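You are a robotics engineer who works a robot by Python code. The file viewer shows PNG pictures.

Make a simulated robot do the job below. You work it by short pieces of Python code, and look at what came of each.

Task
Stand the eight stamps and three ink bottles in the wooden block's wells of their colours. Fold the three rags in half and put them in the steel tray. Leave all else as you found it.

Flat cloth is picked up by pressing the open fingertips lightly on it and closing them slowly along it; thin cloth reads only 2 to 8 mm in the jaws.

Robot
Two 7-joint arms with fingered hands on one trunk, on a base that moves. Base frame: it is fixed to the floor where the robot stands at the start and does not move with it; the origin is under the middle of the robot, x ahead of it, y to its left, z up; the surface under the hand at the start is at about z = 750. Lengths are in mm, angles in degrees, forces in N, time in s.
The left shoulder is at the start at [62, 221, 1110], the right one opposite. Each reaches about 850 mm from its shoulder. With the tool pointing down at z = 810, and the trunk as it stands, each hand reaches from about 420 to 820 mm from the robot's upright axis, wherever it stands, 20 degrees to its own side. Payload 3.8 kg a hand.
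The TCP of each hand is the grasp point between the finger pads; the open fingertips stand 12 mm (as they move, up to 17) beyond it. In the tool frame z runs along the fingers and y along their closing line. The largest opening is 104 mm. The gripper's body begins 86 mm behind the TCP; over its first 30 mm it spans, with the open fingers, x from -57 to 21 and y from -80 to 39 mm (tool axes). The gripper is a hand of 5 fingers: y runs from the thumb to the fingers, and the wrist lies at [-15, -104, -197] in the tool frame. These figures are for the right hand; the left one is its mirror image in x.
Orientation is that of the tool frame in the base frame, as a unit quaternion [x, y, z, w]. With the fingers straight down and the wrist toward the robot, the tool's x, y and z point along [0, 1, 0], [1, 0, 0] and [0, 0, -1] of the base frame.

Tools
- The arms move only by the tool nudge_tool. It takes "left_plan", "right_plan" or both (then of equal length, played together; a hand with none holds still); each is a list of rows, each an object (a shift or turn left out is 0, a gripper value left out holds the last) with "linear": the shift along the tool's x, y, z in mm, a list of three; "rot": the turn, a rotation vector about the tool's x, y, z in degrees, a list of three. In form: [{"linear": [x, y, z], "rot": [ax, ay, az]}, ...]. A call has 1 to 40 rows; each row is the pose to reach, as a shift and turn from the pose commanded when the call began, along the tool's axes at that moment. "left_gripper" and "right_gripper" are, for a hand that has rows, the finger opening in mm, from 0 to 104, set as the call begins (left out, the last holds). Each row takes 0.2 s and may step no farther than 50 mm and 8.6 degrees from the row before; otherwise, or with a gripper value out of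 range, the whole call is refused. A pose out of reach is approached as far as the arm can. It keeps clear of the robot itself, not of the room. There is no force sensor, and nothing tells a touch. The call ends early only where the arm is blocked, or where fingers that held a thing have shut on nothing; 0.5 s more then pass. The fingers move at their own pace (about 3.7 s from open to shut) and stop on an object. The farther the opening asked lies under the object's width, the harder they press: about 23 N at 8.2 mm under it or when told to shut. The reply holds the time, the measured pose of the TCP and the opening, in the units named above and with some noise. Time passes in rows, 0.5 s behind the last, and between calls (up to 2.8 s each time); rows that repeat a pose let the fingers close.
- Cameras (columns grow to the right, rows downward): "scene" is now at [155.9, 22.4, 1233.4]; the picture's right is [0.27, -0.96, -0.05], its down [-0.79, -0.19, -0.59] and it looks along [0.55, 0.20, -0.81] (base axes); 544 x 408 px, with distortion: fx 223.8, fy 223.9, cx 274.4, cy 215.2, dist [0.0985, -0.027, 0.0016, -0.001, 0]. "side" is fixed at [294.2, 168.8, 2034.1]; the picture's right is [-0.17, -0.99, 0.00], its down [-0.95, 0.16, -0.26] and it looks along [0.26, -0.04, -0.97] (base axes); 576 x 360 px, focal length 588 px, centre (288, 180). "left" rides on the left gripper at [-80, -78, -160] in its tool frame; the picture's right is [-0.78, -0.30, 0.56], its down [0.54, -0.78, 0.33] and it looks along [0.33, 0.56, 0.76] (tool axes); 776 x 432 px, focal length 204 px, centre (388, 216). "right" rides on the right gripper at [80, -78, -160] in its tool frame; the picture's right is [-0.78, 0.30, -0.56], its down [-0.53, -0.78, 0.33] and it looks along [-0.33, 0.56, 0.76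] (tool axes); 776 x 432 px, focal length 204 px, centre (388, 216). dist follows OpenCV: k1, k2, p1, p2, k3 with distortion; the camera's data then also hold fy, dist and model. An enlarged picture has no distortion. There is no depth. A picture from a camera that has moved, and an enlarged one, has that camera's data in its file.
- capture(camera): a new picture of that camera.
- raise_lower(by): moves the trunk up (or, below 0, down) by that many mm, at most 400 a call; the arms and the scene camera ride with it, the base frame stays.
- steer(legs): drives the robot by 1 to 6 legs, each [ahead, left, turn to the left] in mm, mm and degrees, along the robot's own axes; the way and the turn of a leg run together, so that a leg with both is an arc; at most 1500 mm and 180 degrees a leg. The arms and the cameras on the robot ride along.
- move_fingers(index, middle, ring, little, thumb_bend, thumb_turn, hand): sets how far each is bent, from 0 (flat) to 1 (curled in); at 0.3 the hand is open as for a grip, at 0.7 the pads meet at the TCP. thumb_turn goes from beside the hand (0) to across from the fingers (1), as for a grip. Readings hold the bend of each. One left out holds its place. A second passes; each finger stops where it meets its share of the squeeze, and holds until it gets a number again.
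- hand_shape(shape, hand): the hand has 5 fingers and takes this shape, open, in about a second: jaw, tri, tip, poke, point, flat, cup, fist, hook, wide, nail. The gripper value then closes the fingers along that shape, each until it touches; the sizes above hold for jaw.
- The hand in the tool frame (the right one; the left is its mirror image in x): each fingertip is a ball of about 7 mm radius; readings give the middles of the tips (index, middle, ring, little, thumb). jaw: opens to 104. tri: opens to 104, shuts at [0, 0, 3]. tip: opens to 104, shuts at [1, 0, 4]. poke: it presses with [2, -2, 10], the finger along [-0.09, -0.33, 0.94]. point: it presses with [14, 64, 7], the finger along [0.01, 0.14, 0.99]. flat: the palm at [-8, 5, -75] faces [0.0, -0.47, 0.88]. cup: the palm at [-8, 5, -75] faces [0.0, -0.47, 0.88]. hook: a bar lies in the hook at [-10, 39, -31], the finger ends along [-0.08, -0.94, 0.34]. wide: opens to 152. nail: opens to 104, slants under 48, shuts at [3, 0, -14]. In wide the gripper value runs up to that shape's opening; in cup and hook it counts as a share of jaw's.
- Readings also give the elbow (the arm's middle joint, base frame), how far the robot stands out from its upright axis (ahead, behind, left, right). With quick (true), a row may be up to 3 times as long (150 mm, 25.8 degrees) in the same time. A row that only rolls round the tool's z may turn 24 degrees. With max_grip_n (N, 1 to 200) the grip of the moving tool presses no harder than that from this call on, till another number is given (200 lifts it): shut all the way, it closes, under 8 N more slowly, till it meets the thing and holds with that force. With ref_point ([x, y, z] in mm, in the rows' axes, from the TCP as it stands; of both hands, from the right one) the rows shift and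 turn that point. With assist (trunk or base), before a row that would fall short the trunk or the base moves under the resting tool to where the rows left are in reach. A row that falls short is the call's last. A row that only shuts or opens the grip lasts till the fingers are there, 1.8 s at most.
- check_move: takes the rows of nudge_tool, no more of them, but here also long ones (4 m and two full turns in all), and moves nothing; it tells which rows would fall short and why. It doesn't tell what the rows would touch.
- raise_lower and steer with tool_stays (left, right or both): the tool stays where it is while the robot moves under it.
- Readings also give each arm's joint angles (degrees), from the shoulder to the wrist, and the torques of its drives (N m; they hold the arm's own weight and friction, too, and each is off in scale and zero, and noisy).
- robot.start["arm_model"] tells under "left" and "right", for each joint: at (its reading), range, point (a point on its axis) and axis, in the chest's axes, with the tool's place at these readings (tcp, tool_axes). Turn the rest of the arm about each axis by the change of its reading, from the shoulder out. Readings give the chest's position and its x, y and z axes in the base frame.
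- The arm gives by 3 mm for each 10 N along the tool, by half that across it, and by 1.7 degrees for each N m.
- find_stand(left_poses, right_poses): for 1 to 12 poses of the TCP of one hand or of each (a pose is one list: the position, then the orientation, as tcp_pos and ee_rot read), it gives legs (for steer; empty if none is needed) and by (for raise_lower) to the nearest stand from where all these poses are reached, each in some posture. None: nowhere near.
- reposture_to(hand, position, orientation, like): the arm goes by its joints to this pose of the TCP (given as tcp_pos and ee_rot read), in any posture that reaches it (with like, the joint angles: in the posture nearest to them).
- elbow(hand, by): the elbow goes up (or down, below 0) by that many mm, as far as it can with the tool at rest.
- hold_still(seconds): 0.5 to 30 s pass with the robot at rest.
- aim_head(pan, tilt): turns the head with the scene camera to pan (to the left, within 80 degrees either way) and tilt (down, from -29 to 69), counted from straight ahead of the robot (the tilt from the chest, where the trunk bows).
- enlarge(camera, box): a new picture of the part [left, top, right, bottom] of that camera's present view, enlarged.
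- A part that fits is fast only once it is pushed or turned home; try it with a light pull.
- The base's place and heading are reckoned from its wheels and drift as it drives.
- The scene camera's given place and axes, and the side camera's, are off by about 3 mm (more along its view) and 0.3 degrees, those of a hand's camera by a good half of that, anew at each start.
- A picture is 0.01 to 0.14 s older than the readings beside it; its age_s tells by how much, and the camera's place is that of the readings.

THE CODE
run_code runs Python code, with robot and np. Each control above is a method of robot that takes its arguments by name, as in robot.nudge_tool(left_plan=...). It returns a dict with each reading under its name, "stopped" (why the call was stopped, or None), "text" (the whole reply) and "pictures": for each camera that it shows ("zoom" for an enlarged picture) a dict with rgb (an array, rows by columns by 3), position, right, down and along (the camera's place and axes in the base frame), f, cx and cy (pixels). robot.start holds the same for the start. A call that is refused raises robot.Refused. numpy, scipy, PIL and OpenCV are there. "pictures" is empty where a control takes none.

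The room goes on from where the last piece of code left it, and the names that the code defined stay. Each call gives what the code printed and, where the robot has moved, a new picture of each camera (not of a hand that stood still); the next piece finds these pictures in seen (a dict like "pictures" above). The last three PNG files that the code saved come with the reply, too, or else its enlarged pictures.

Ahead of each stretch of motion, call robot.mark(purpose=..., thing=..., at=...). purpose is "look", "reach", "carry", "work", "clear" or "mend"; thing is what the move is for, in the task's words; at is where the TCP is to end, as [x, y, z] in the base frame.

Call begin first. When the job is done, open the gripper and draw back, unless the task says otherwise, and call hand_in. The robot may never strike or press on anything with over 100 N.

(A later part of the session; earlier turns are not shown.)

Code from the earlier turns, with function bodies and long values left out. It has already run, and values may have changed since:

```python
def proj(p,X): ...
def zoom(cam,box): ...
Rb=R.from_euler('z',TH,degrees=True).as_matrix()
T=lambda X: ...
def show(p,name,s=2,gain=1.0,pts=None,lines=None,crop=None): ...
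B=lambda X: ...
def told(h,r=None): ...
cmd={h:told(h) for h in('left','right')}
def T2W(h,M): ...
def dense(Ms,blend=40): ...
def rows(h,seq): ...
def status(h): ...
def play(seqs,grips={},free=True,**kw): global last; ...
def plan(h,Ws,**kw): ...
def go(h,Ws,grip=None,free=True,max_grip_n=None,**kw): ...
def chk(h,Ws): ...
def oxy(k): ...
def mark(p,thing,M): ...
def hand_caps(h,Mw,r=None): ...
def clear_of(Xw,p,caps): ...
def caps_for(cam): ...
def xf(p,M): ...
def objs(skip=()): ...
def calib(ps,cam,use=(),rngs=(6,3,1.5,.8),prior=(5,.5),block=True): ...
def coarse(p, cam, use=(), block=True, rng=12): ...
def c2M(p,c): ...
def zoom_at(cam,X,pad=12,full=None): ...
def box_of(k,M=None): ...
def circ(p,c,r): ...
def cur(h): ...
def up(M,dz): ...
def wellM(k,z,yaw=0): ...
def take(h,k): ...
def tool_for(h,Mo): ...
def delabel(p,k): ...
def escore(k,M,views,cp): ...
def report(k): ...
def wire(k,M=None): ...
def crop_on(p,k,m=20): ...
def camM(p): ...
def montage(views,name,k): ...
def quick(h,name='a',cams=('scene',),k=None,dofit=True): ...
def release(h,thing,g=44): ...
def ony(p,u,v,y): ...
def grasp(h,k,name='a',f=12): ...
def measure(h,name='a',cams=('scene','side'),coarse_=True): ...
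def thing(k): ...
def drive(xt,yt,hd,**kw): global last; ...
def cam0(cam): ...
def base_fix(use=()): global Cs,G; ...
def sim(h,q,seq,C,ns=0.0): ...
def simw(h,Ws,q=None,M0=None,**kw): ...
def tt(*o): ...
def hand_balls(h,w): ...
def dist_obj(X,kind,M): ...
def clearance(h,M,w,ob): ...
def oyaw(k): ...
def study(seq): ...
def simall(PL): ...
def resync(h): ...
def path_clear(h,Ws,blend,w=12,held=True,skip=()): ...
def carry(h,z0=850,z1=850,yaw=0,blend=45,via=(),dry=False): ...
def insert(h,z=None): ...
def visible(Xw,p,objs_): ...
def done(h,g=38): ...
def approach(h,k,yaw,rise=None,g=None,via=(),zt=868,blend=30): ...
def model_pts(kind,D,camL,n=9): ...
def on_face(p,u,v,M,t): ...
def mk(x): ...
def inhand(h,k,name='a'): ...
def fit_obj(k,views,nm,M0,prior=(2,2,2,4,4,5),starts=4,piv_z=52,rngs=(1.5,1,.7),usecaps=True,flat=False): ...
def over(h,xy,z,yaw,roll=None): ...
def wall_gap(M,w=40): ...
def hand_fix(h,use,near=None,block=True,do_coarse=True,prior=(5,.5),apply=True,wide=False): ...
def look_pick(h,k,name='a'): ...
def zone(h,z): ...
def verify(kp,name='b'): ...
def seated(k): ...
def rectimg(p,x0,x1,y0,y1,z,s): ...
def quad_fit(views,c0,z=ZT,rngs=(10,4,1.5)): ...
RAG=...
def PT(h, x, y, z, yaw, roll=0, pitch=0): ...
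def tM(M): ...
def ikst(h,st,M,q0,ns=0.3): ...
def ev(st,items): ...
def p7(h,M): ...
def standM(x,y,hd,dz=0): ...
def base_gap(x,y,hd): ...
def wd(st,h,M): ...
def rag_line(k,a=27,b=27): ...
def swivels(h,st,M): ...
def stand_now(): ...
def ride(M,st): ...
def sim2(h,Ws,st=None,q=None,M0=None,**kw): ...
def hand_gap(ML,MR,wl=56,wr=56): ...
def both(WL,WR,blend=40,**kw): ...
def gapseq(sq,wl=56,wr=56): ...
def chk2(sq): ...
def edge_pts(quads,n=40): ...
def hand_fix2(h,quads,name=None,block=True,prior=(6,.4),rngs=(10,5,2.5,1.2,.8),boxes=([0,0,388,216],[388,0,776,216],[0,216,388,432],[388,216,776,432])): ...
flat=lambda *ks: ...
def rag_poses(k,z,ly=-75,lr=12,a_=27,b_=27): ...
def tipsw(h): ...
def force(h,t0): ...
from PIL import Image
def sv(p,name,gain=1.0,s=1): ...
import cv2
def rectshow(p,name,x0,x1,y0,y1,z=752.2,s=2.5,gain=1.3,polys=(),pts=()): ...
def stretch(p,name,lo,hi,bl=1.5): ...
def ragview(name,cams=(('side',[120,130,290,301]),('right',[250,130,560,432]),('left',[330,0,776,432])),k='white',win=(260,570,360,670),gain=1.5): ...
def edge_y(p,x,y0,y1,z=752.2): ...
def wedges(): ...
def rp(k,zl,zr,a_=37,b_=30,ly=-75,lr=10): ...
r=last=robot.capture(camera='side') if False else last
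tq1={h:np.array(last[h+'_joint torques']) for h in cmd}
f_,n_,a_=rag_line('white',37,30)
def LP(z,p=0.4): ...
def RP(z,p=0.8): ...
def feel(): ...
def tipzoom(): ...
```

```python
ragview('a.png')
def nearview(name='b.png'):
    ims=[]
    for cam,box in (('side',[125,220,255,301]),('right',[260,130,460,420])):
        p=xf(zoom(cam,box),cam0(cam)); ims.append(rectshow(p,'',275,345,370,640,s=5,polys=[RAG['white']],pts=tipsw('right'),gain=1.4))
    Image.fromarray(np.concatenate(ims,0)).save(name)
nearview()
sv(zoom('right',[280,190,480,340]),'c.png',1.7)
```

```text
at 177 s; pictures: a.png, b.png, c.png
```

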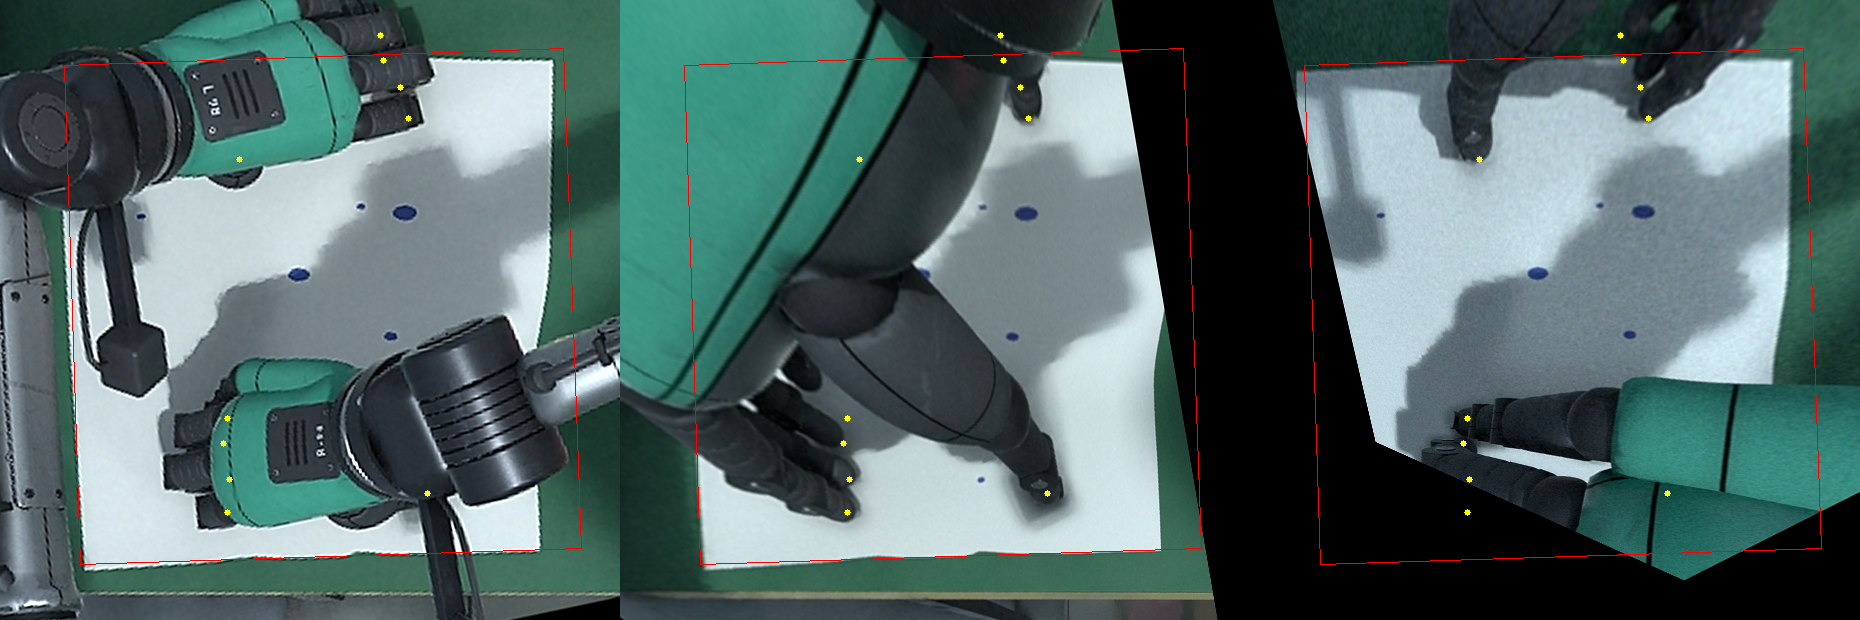

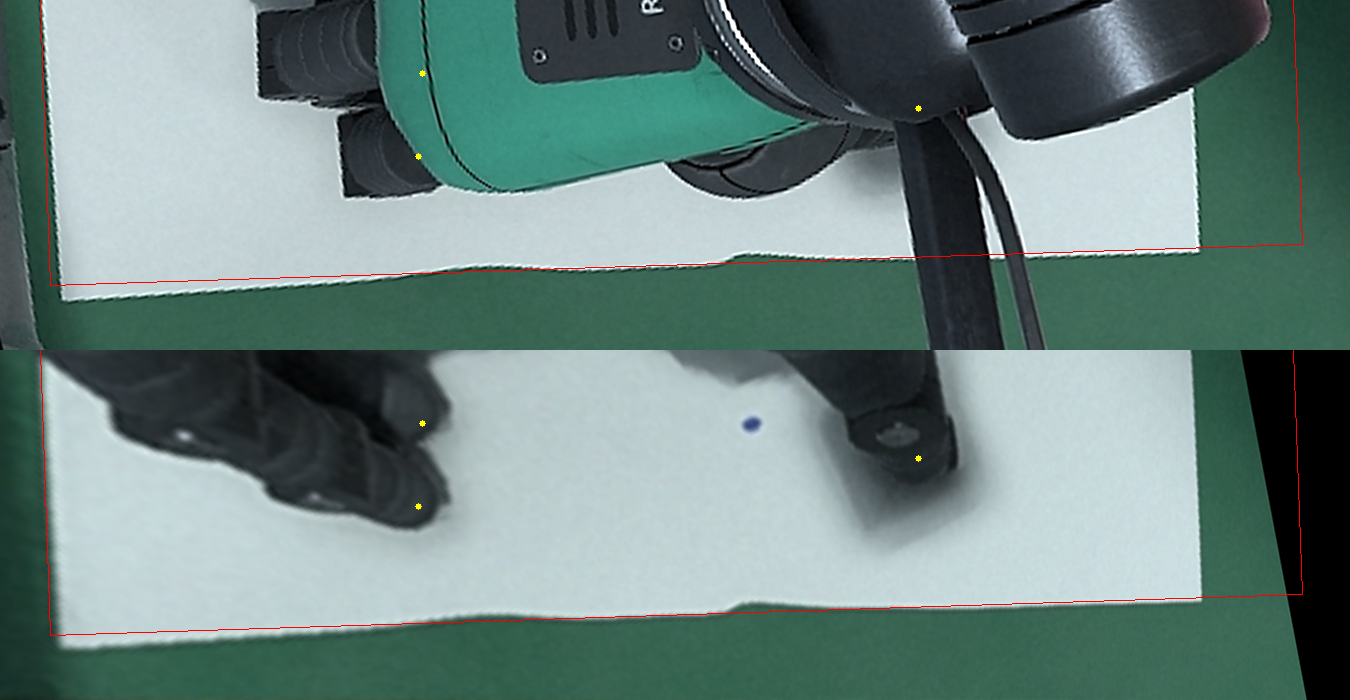

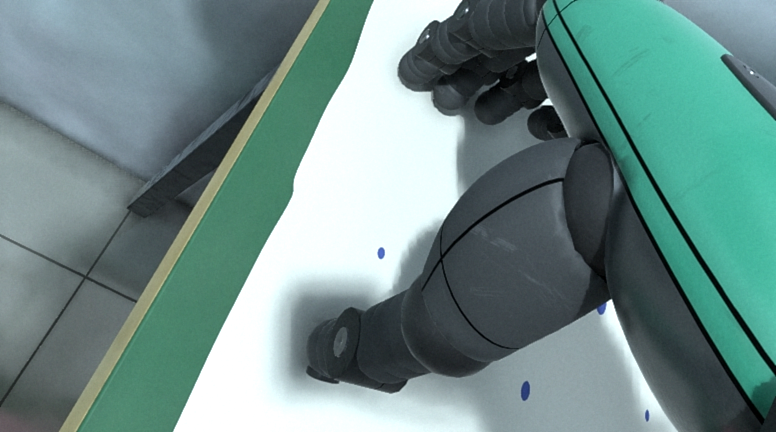

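```python
import matplotlib; matplotlib.use('Agg')
```

```text
Traceback (most recent call last):
  File "code108", line 1, in <module>
    import matplotlib; matplotlib.use('Agg')
    ^^^^^^^^^^^^^^^^^
ModuleNotFoundError: No module named 'matplotlib'
at 177 s; pictures: none, as the robot has not moved
```

```python
from scipy.ndimage import gaussian_filter1d as gf
def trace(p,axis,ts,s0,s1,z=752.2):
    ss=np.arange(s0,s1,.1*np.sign(s1-s0)); o=[]
    for t in ts:
        X=(np.c_[ss,np.full_like(ss,t),np.full_like(ss,z)] if axis=='y' else np.c_[np.full_like(ss,t),ss,np.full_like(ss,z)])@Rb.T
        uv=(proj(p,X)-.5).astype(np.float32); H,W=p['rgb'].shape[:2]
        if uv.min()<1 or uv[:,0].max()>W-2 or uv[:,1].max()>H-2: o.append(np.nan); continue
        c=cv2.remap(p['rgb'],uv[None,:,0].copy(),uv[None,:,1].copy(),cv2.INTER_LINEAR)[0].astype(float)
        d=np.gradient(gf(c[:,0],3)); o.append(ss[np.argmax(d)])
    return np.array(o)
def plot(curves,name,W=1500,H=330):
    im=np.full((H*len(curves),W,3),255,np.uint8)
    for j,(lab,sets) in enumerate(curves):
        tt=np.concatenate([t for t,v in sets]); vv=np.concatenate([v for t,v in sets]); lo,hi=np.nanpercentile(vv,1)-1,np.nanpercentile(vv,99)+1
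        fx=lambda t:int(30+(t-tt.min())/(tt.max()-tt.min())*(W-60)); fy=lambda v:int(j*H+H-25-(v-lo)/(hi-lo)*(H-45))
        for g in np.arange(np.ceil(tt.min()/10)*10,tt.max(),10): cv2.line(im,(fx(g),j*H+15),(fx(g),j*H+H-22),(220,220,220),1); cv2.putText(im,str(int(g)),(fx(g)-14,j*H+H-8),0,.4,(0,0,0))
        for g in np.arange(np.ceil(lo),hi,max(1,round((hi-lo)/8))): cv2.putText(im,str(int(g)),(0,fy(g)),0,.4,(0,0,0))
        cv2.putText(im,lab,(50,j*H+14),0,.5,(0,0,200))
        for (t,v),col in zip(sets,[(255,0,0),(0,0,255),(0,150,0),(200,120,0)]):
            for a,b in zip(t,v):
                if np.isfinite(b) and lo<b<hi: cv2.circle(im,(fx(a),fy(b)),1,col,-1)
    Image.fromarray(im).save(name)
A=cam0('right'); ys=np.arange(402,626,.5)
pa=xf(zoom('right',[310,150,420,270]),A); pb=xf(zoom('right',[265,250,380,395]),A); pc=xf(zoom('right',[275,365,460,432]),A)
ps=xf(zoom('side',[215,165,275,295]),cam0('side')); pn=xf(zoom('side',[128,255,245,295]),cam0('side'))
xs=np.arange(296,540,.5)
plot([('near edge x(y)',[(ys,trace(pa,'y',ys,283,299)),(ys,trace(pb,'y',ys,283,299)),(ys,trace(pn,'y',ys,283,299))]),('right edge y(x)',[(xs,trace(pc,'x',xs,388,410)),(xs,trace(ps,'x',xs,388,410))])],'a.png')
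```

```text
at 177 s; pictures: a.png
```

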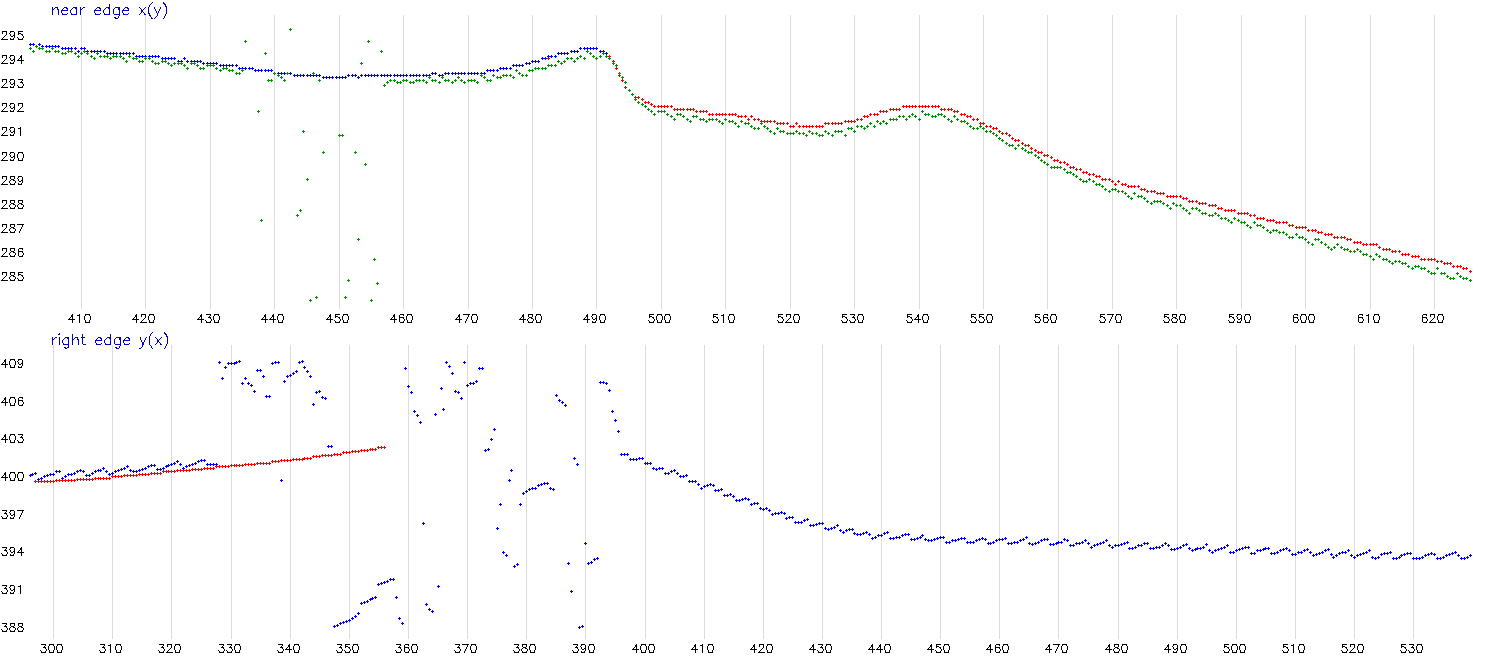

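```python
def tipview(cam,h,i,w=36):
    p=xf(robot.capture(camera=cam)['pictures'][cam],cam0(cam)); P=B(tipsw(h)[i]); u,v=proj(p,np.array([P]))[0]; H,W=p['rgb'].shape[:2]; hh=w*H/W
    z=xf(zoom(cam,[int(u-w),int(v-hh),int(u+w),int(v+hh)]),cam0(cam))
    a=np.linspace(0,2*np.pi,24); d=P-z['position']; d/=np.linalg.norm(d); e1=np.cross(d,[0,0,1]); e1/=np.linalg.norm(e1); e2=np.cross(d,e1)
    pts=np.r_[P+7*(np.outer(np.cos(a),e1)+np.outer(np.sin(a),e2)),[[P[0],P[1],752.2]]]
    return np.array(show(z,None,1,1.6,pts=pts).resize((776,432)))
ims=[tipview('right','left',0,24),tipview('left','left',0),tipview('left','left',4),tipview('right','right',0),tipview('right','right',4),tipview('scene','right',4,20)]
Image.fromarray(np.concatenate([np.concatenate(ims[i:i+2],1) for i in (0,2,4)],0)).save('a.png')
```

```text
at 177 s; pictures: a.png
```

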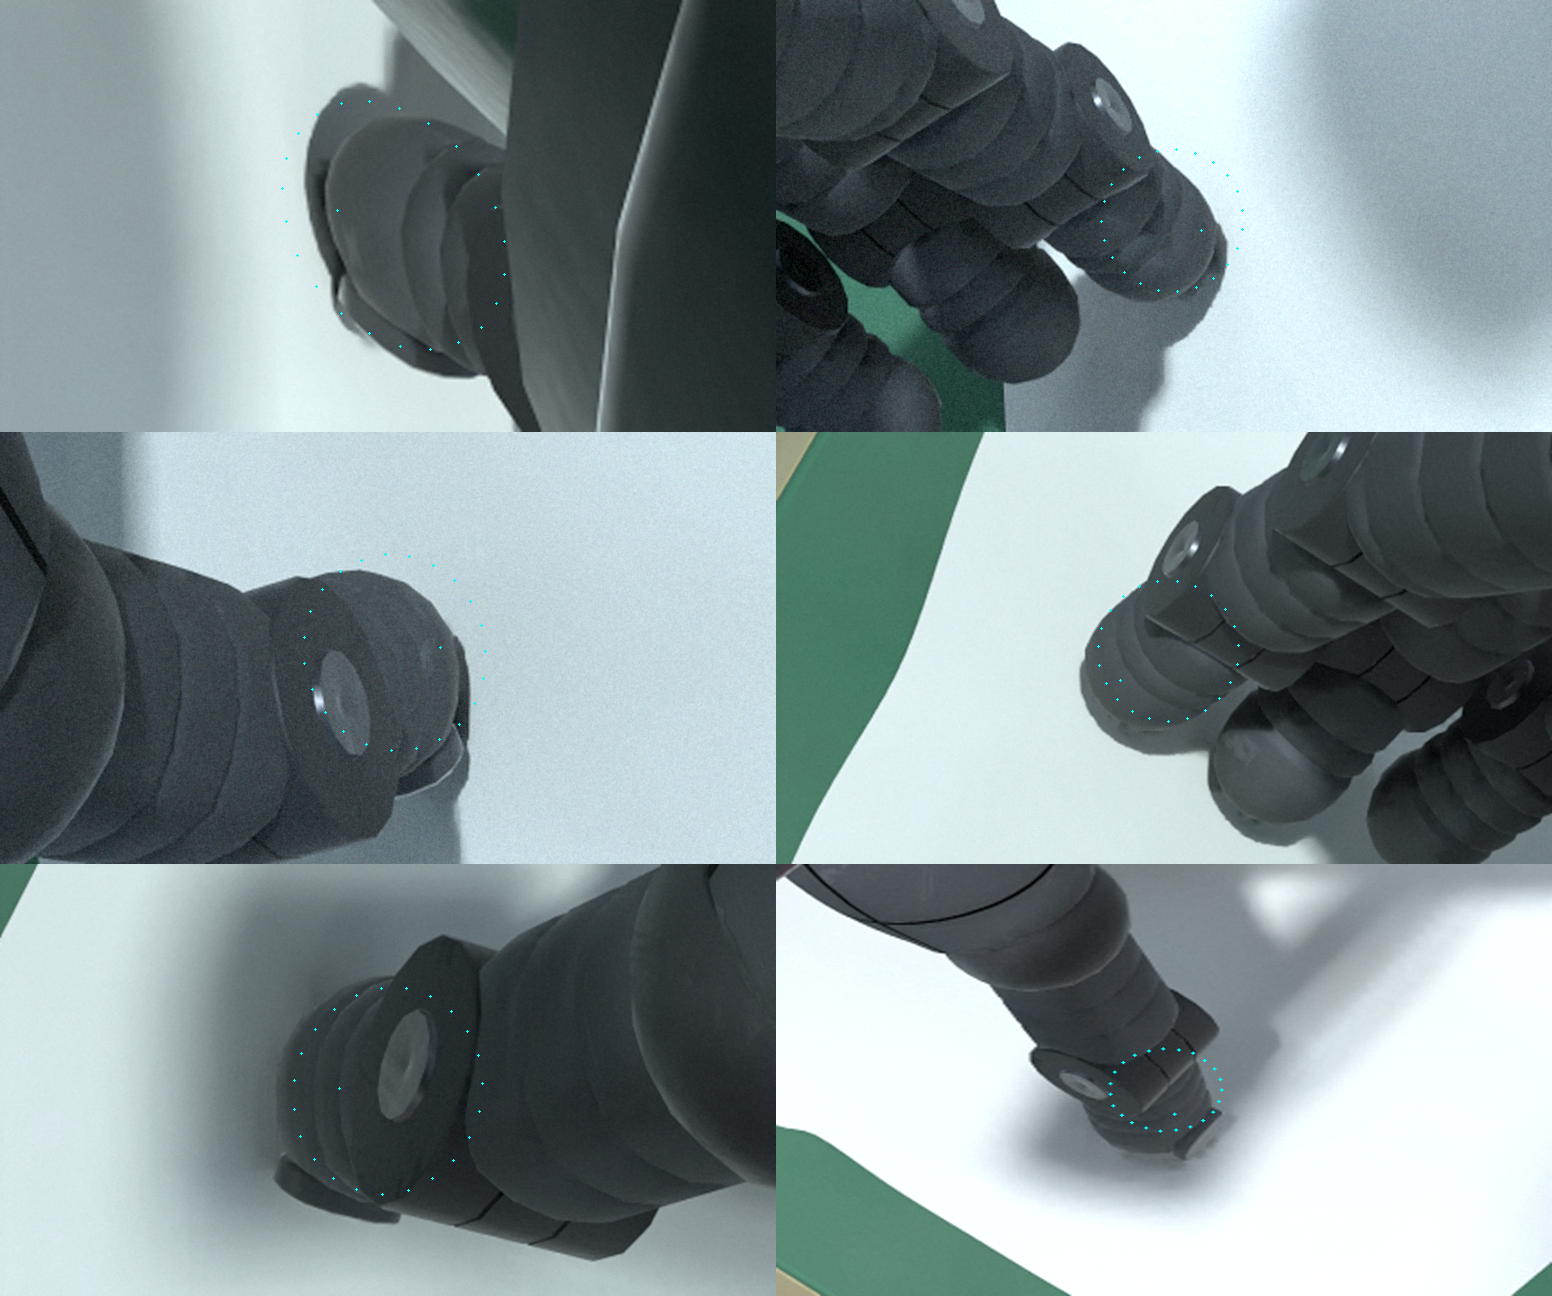

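```python
def LP(z,p=0.4,roll=1): return PT('left',*f_,z,a_-75,roll,p)
ML=LP(760.3,0.8); MR=RP(760.9,0.0)
sim2('left',[ML]); print(wd((33,118,25.8,0),'left',ML))
for h,M in (('left',ML),('right',MR)): print([T(M[:3,:3]@t+M[:3,3]).round(1).tolist() for t in np.array(last[h+'_fingertips'])])
sq=both([ML],[MR]); print(len(sq['left']),gapseq(sq)); chk2(sq)
```

```text
left q [ 69.  26. -51.  52.  91. -83. -85.] maxerr 0.0 minmargin 32 elbow [164. 548. 984.] ymax 561.0 zmin 971.0 wrist [483. 625. 965.]
577
[[510.6, 466.6, 759.0], [526.4, 470.4, 760.1], [541.0, 479.2, 763.7], [555.8, 481.6, 777.6], [491.0, 551.3, 759.4]]
[[313.6, 556.0, 760.3], [330.1, 555.1, 760.2], [348.4, 557.8, 763.9], [360.8, 556.0, 778.5], [322.6, 456.1, 761.4]]
3 33
check: every row is in reach
at 177 s; pictures: scene, side
```

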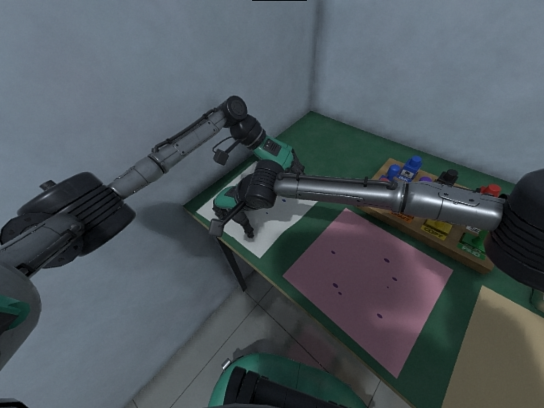

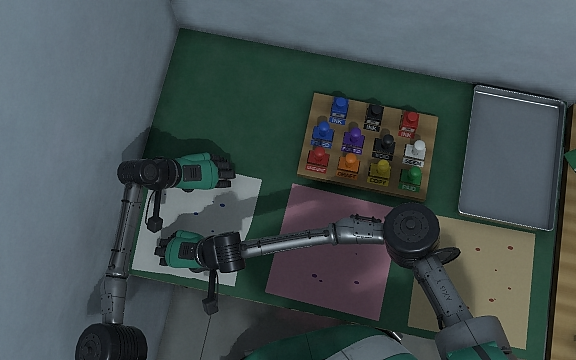

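```python
ps=xf(zoom('side',[100,130,200,215]),cam0('side'))
V=T2W('left',told('left')); w=V[:3,:3]@[15,-104,-197]+V[:3,3]; print(T(w))
L=[np.array([B([x,y,z]) for x in np.linspace(380,540,5)]) for y,z in ((674,965),(654,965),(634,965))]
show(ps,'a.png',2,1.8,pts=np.array([w]),lines=L)
```

```text
[451.62 605.51 957.29]
at 177 s; pictures: a.png
```

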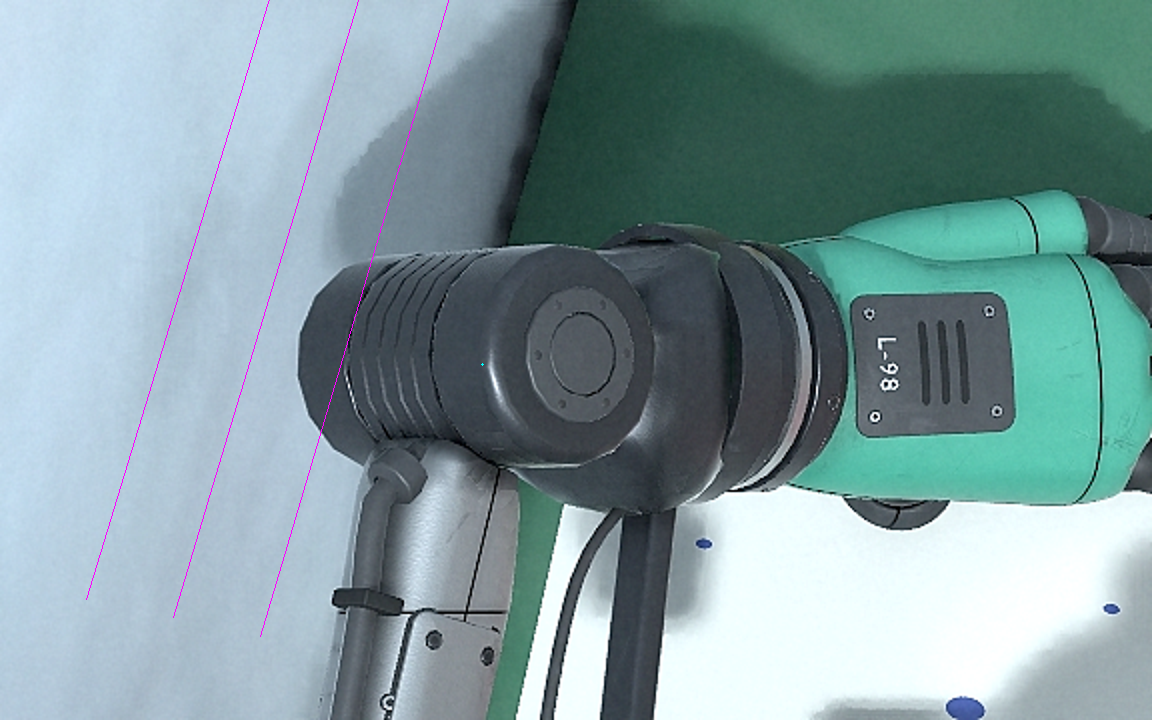

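```python
f_=f_+np.array([0,-3.])
ML=LP(758.9,0.8,2); MR=RP(760.9,0.0)
r=play(both([ML],[MR])); feel()
r=play({'left':[cmd['left']]*2,'right':[cmd['right']]*2},{'left':62,'right':66})
feel(); e1=wedges(); ragview('a.png')
for h in cmd: print(last[h+'_fingertips'])
```

```text
t 178.6 n 3 stopped None
left world [502.  507.8 760.9 -72.7   2.1  -0.1] grip 84.7 err [-0.6 -0.4 -0.9] [0.1 0.  0.3] q [68, 27, -51, 55, 91, -82, -84] elbow [159. 550. 980.]
right world [321.2 506.9 764.1  91.8   0.    0.4] grip 85.0 err [ 0.2  0.1 -0.3] [ 0.4 -0.2 -0.2] q [85, 0, -99, 82, 60, -45, 26] elbow [ 424.   93. 1027.]
left F [-1.4  1.   0.2] errz -0.9 w 84.7 tips [[510.7, 459.3, 756.4], [526.9, 464.7, 757.9], [487.0, 556.7, 757.0]]
right F [-0.1 -0.8  3.1] errz -0.3 w 85.0 tips [[314.0, 556.2, 760.4], [330.6, 555.9, 760.3], [322.6, 456.2, 760.8]]
t 181.1 n 2 stopped stopped in row 2 (right hand): the held thing left the tool; the commanded pose is now the measured one
left world [502.4 507.5 761.4 -72.8   2.    0. ] grip 63.9 err [-0.3 -0.8 -0.4] [0.2 0.  0.2] q [68, 27, -51, 55, 91, -82, -84] elbow [159. 550. 980.]
right world [321.7 506.8 764.3  91.8   0.    0.4] grip 67.3 err [ 0.6 -0.1 -0.1] [ 0.4 -0.2 -0.2] q [85, 0, -99, 83, 60, -45, 26] elbow [ 425.   92. 1027.]
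clock: 181.1
left_tcp_pos: [660.8, 295.7, 766.9]
left_ee_rot: [0.999, -0.035, 0.025, 0.005]
left_grip_width: 63.9
left_shape: jaw
left_bend: [0.46, 0.47, 0.46, 0.46, 0.45, 0.99]
left_fingertips: [[-5.8, 38.4, 3.9], [11.0, 38.2, 4.0], [27.6, 38.7, -0.7], [42.6, 40.5, -12.0], [0.2, -41.4, 3.1]]
left_joint angles: [68.1, 27.1, -50.9, 54.9, 90.9, -82.1, -84.0]
left_joint torques: [13.37, 3.65, 5.44, 2.77, 0.79, 0.14, 0.02]
left_elbow: [348.0, 454.0, 980.0]
right_tcp_pos: [481.9, 355.5, 760.7]
right_ee_rot: [0.168, 0.986, 0.001, -0.004]
right_grip_width: 67.3
right_shape: jaw
right_bend: [0.45, 0.45, 0.45, 0.44, 0.44, 0.99]
right_fingertips: [[6.0, 39.8, 4.1], [-11.1, 40.0, 4.6], [-27.0, 39.7, -0
left F [ 0.6 -0.6  0.3] errz 0.0 w 63.9 tips [[508.4, 469.1, 757.7], [524.3, 474.2, 758.1], [490.5, 547.1, 757.9]]
right F [ 0.4 -1.9  1.2] errz 0.0 w 67.3 tips [[314.4, 546.5, 760.5], [331.5, 547.2, 760.0], [322.6, 466.2, 760.6]]
{'nearL': 614.4, 'midL': 623.2, 'farL': 625.6, 'nearR': 401.2, 'midR': 402.2, 'farR': 406.0}
[[-5.8, 38.4, 3.9], [11.0, 38.2, 4.0], [27.6, 38.7, -0.7], [42.6, 40.5, -12.0], [0.2, -41.4, 3.1]]
[[6.0, 39.8, 4.1], [-11.1, 40.0, 4.6], [-27.0, 39.7, -0.9], [-43.1, 42.1, -12.4], [0.4, -40.7, 3.4]]
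at 181 s; pictures: scene, right, left, side, a.png
```

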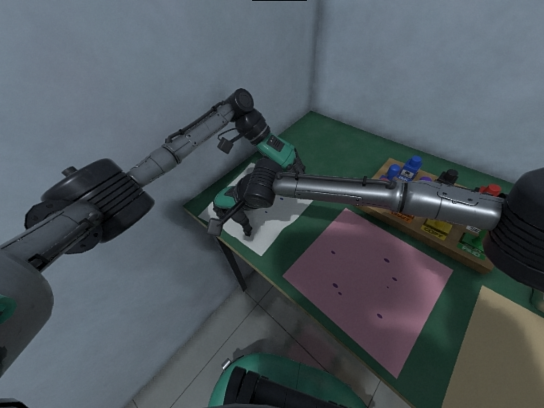

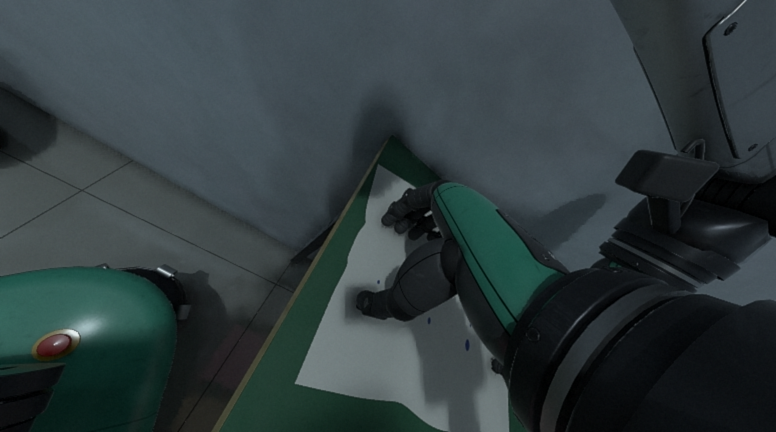

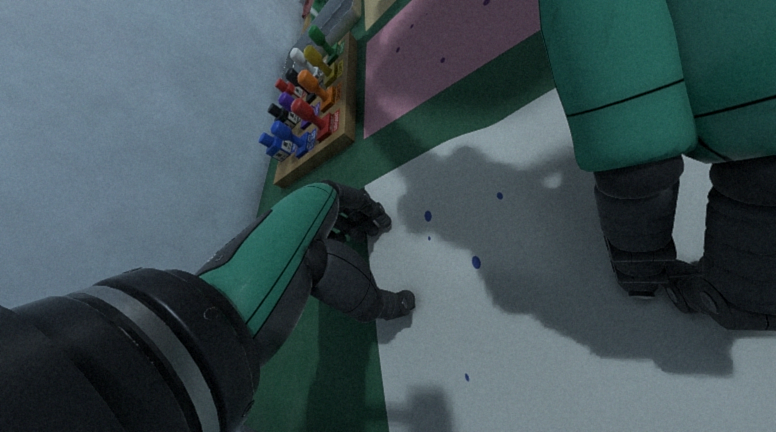

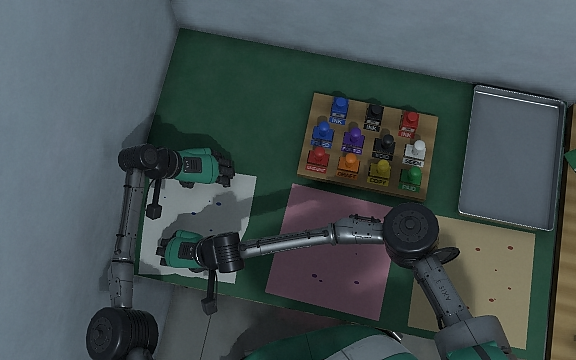

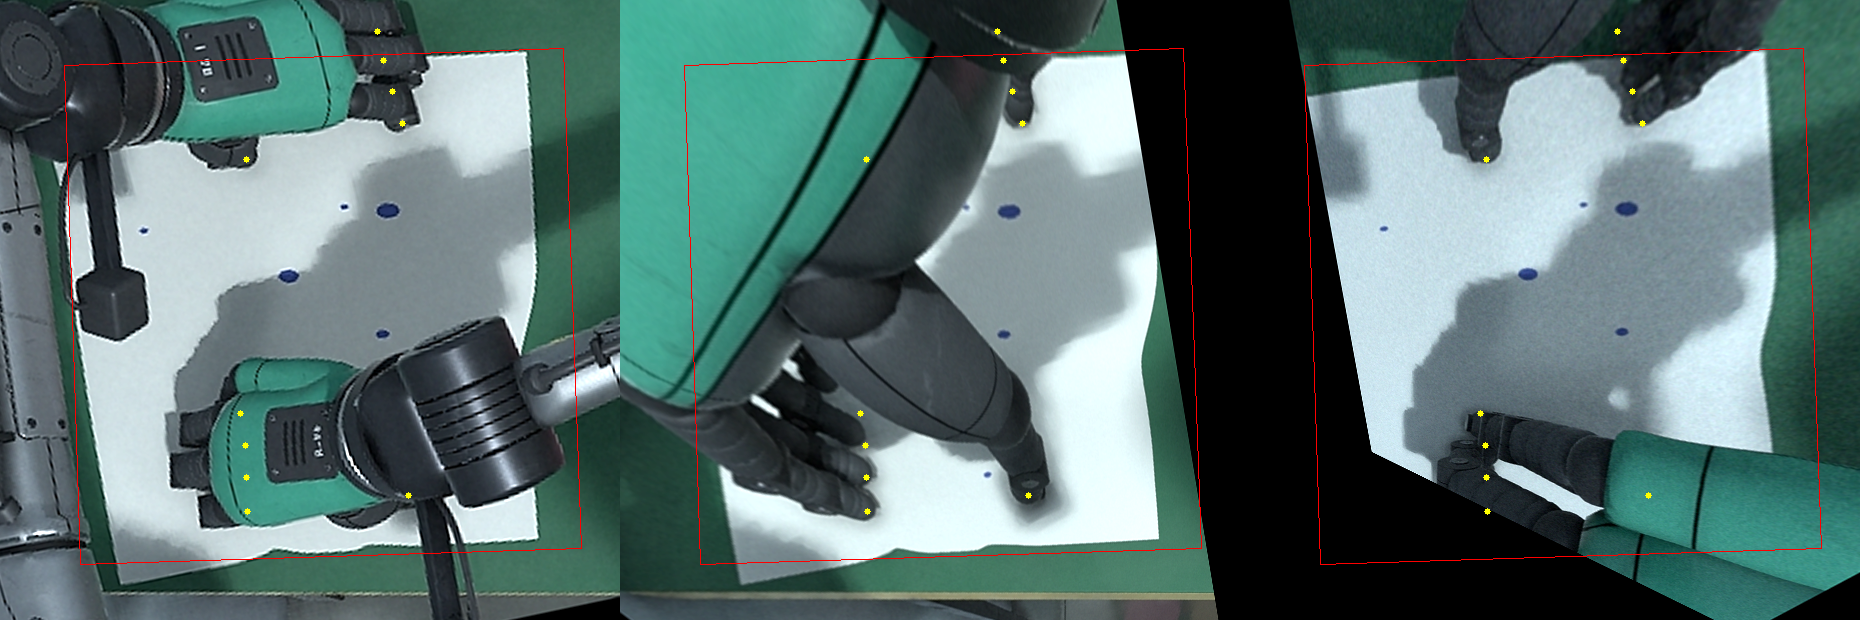

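```python
ML=LP(758.4,1.2,2); MR=RP(760.6,0.6)
r=play({'left':plan('left',[ML],n=1)*2,'right':plan('right',[MR],n=1)*2},{'left':42,'right':44})
feel(); e1=wedges(); ragview('a.png'); nearview()
for h in cmd: print(last[h+'_fingertips'])
```

```text
t 182.8 n 2 stopped stopped in row 2 (right hand): the held thing left the tool; the commanded pose is now the measured one
left world [503.1 508.2 761.7 -72.9   2.5  -0.3] grip 40.1 err [ 0.6 -0.4  0.4] [ 0.2 -0.3  0.2] q [68, 27, -51, 54, 91, -82, -85] elbow [159. 550. 980.]
right world [321.4 507.5 764.5  91.7  -0.1   0.3] grip 40.8 err [0.6 0.6 0.4] [-0.3  0.1 -0.3] q [85, 0, -99, 82, 60, -45, 26] elbow [ 423.   93. 1027.]
clock: 182.8
left_tcp_pos: [661.7, 296.1, 767.2]
left_ee_rot: [0.999, -0.035, 0.028, 0.009]
left_grip_width: 40.1
left_shape: jaw
left_bend: [0.54, 0.54, 0.54, 0.54, 0.56, 1.0]
left_fingertips: [[-5.6, 28.4, 4.0], [11.2, 28.3, 4.5], [27.7, 28.3, 0.5], [43.3, 29.8, -12.0], [-0.5, -27.0, 2.9]]
left_joint angles: [68.1, 27.1, -50.7, 54.5, 91.2, -82.1, -84.6]
left_joint torques: [13.1, 3.02, 5.33, 2.5, 0.6, 0.11, 0.01]
left_elbow: [348.0, 454.0, 980.0]
right_tcp_pos: [481.9, 356.2, 760.9]
right_ee_rot: [0.169, 0.986, 0.0, -0.005]
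right_grip_width: 40.8
right_shape: jaw
right_bend: [0.54, 0.54, 0.53, 0.53, 0.55, 1.0]
right_fingertips: [[5.5, 27.4, 4.4], [-10.8, 28.2, 4.6], [-27.3, 29.6, -0.1], [-
left F [-0.4 -0.2  1.4] errz 0.0 w 40.1 tips [[506.3, 479.4, 758.0], [522.3, 484.4, 758.1], [494.8, 533.8, 758.3]]
right F [ 0.8 -1.1  2. ] errz 0.0 w 40.8 tips [[315.1, 534.7, 760.3], [331.4, 536.0, 760.1], [322.5, 478.1, 761.4]]
{'nearL': 615.4, 'midL': 622.2, 'farL': 637.0, 'nearR': 402.4, 'midR': 401.0, 'farR': 402.6}
[[-5.6, 28.4, 4.0], [11.2, 28.3, 4.5], [27.7, 28.3, 0.5], [43.3, 29.8, -12.0], [-0.5, -27.0, 2.9]]
[[5.5, 27.4, 4.4], [-10.8, 28.2, 4.6], [-27.3, 29.6, -0.1], [-42.9, 30.9, -11.8], [-0.2, -29.4, 3.0]]
at 183 s; pictures: scene, right, left, side, a.png, b.png
```

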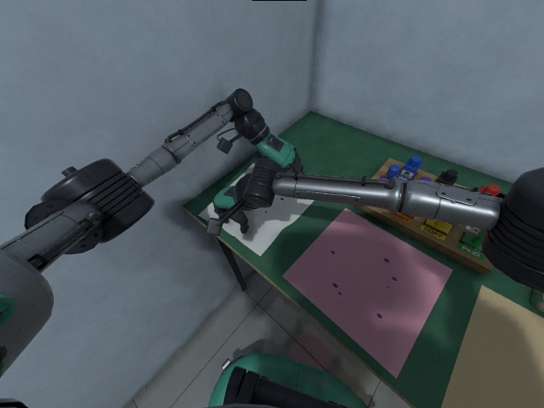

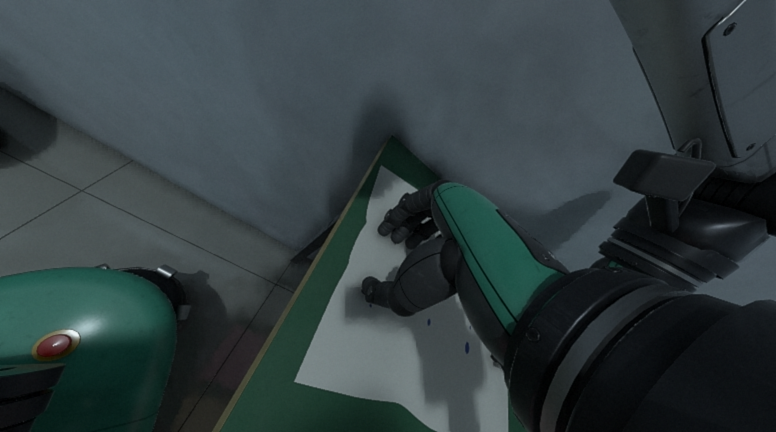

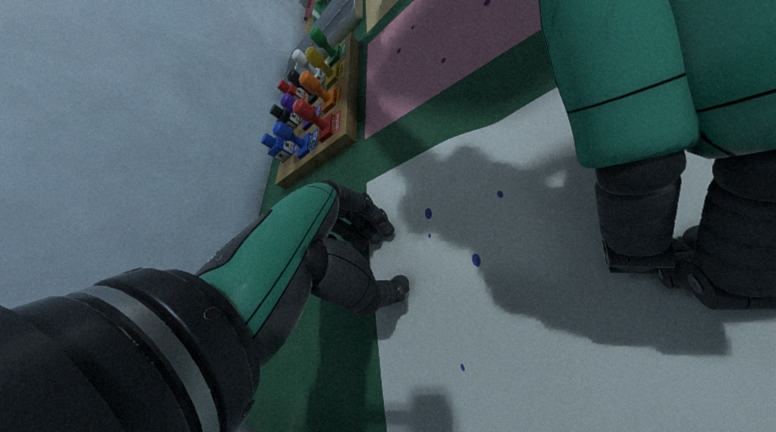

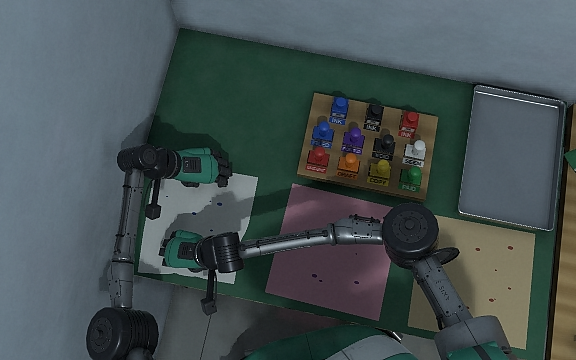

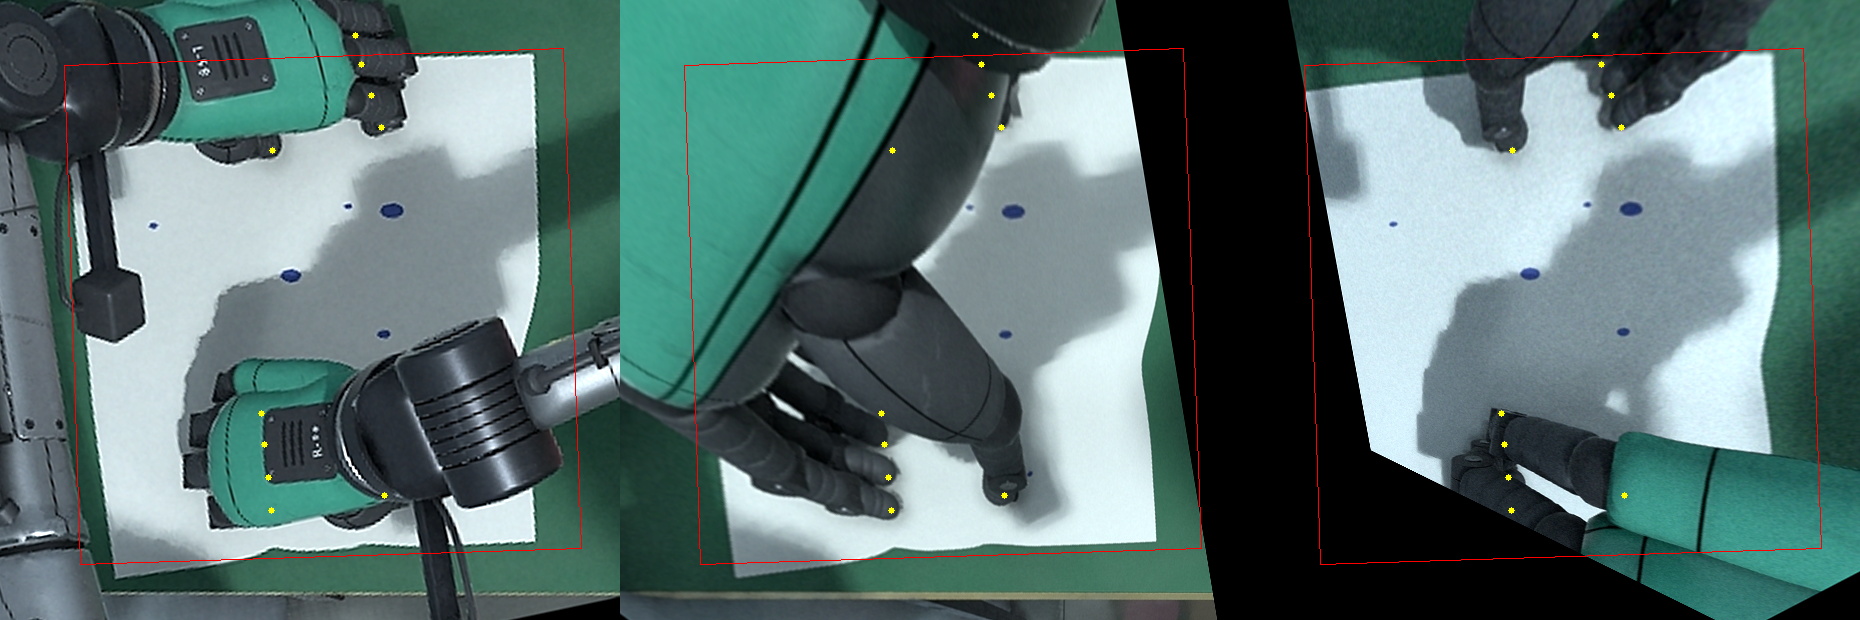

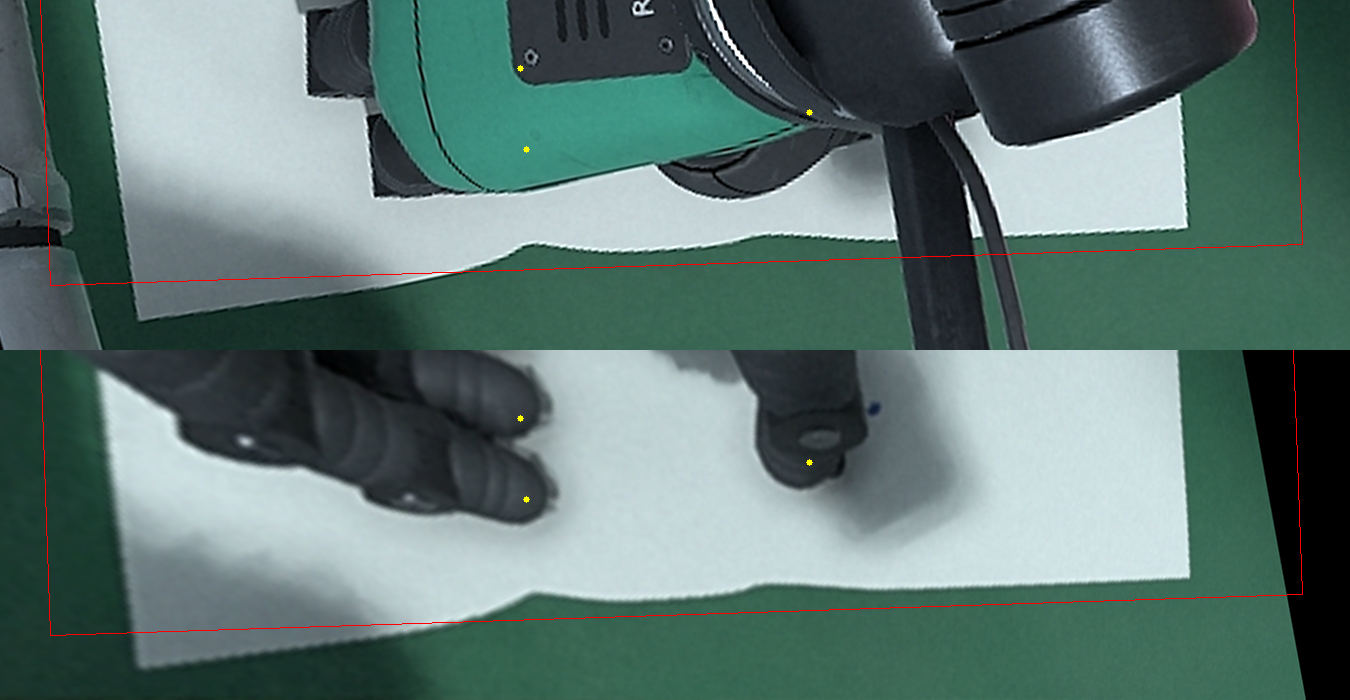

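```python
def tipimg(cam,P,w=30,gain=1.8):
    p=xf(robot.capture(camera=cam)['pictures'][cam],cam0(cam)); u,v=proj(p,np.array([B(P)]))[0]; H,W=p['rgb'].shape[:2]; hh=w*H/W
    b=[int(u-w),int(v-hh),int(u+w),int(v+hh)]
    z=zoom(cam,b); a=(255*np.clip(z['rgb']/255.*gain,0,1)**.7).astype(np.uint8); return np.array(Image.fromarray(a).resize((776,432)))
tl,tr=tipsw('left'),tipsw('right')
ims=[tipimg('right',tr[0]),tipimg('right',tr[4]),tipimg('left',tl[0]),tipimg('left',tl[4]),tipimg('scene',np.mean([tr[0],tr[4]],0),26,1.2),tipimg('left',np.mean([tr[0],tr[4]],0),100,2.5)]
Image.fromarray(np.concatenate([np.concatenate(ims[i:i+2],1) for i in (0,2,4)],0)).save('a.png')
```

```text
Traceback (most recent call last):
  File "code115", line 6, in <module>
    ims=[tipimg('right',tr[0]),tipimg('right',tr[4]),tipimg('left',tl[0]),tipimg('left',tl[4]),tipimg('scene',np.mean([tr[0],tr[4]],0),26,1.2),tipimg('left',np.mean([tr[0],tr[4]],0),100,2.5)]
                                                                                                                                               ~~~~~~^^^^^^^^^^^^^^^^^^^^^^^^^^^^^^^^^^^^^^^^^
  File "code115", line 4, in tipimg
    z=zoom(cam,b); a=(255*np.clip(z['rgb']/255.*gain,0,1)**.7).astype(np.uint8); return np.array(Image.fromarray(a).resize((776,432)))
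  File "code2", line 32, in zoom
    return robot.enlarge(camera=cam,box=[int(b) for b in box])['pictures']['zoom']
           ~~~~~~~~~~~~~^^^^^^^^^^^^^^^^^^^^^^^^^^^^^^^^^^^^^^
Refused: 807 is not a number from 0 to 776
at 183 s; pictures: 887_zoom.png, 889_zoom.png, 892_zoom.png
```

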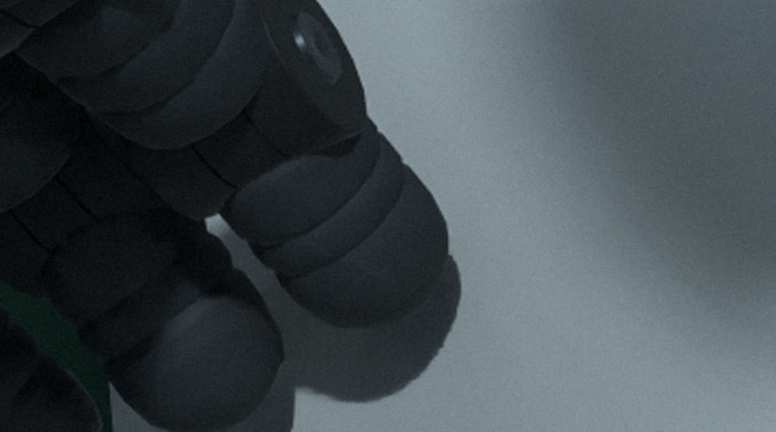

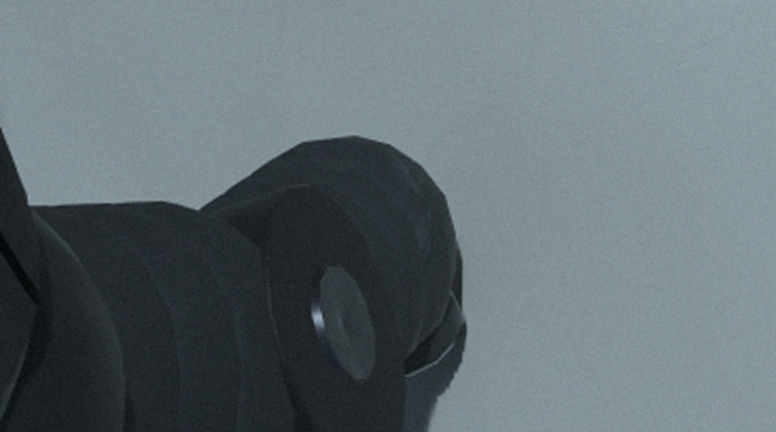

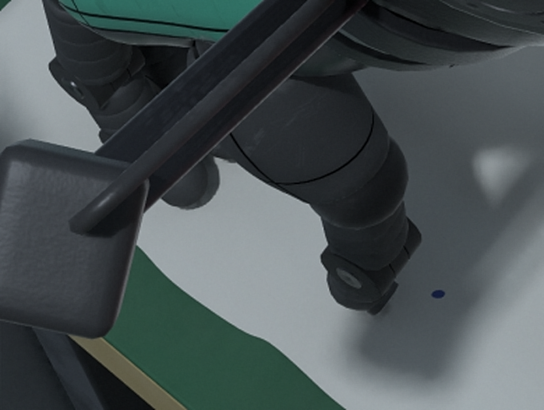

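```python
ims=[tipimg('right',tr[0]),tipimg('right',tr[4]),tipimg('left',tl[0]),tipimg('left',tl[4]),tipimg('scene',tr[4],12,1.2),tipimg('right',tl[0],20,1.5)]
Image.fromarray(np.concatenate([np.concatenate(ims[i:i+2],1) for i in (0,2,4)],0)).save('a.png')
```

```text
at 183 s; pictures: a.png
```

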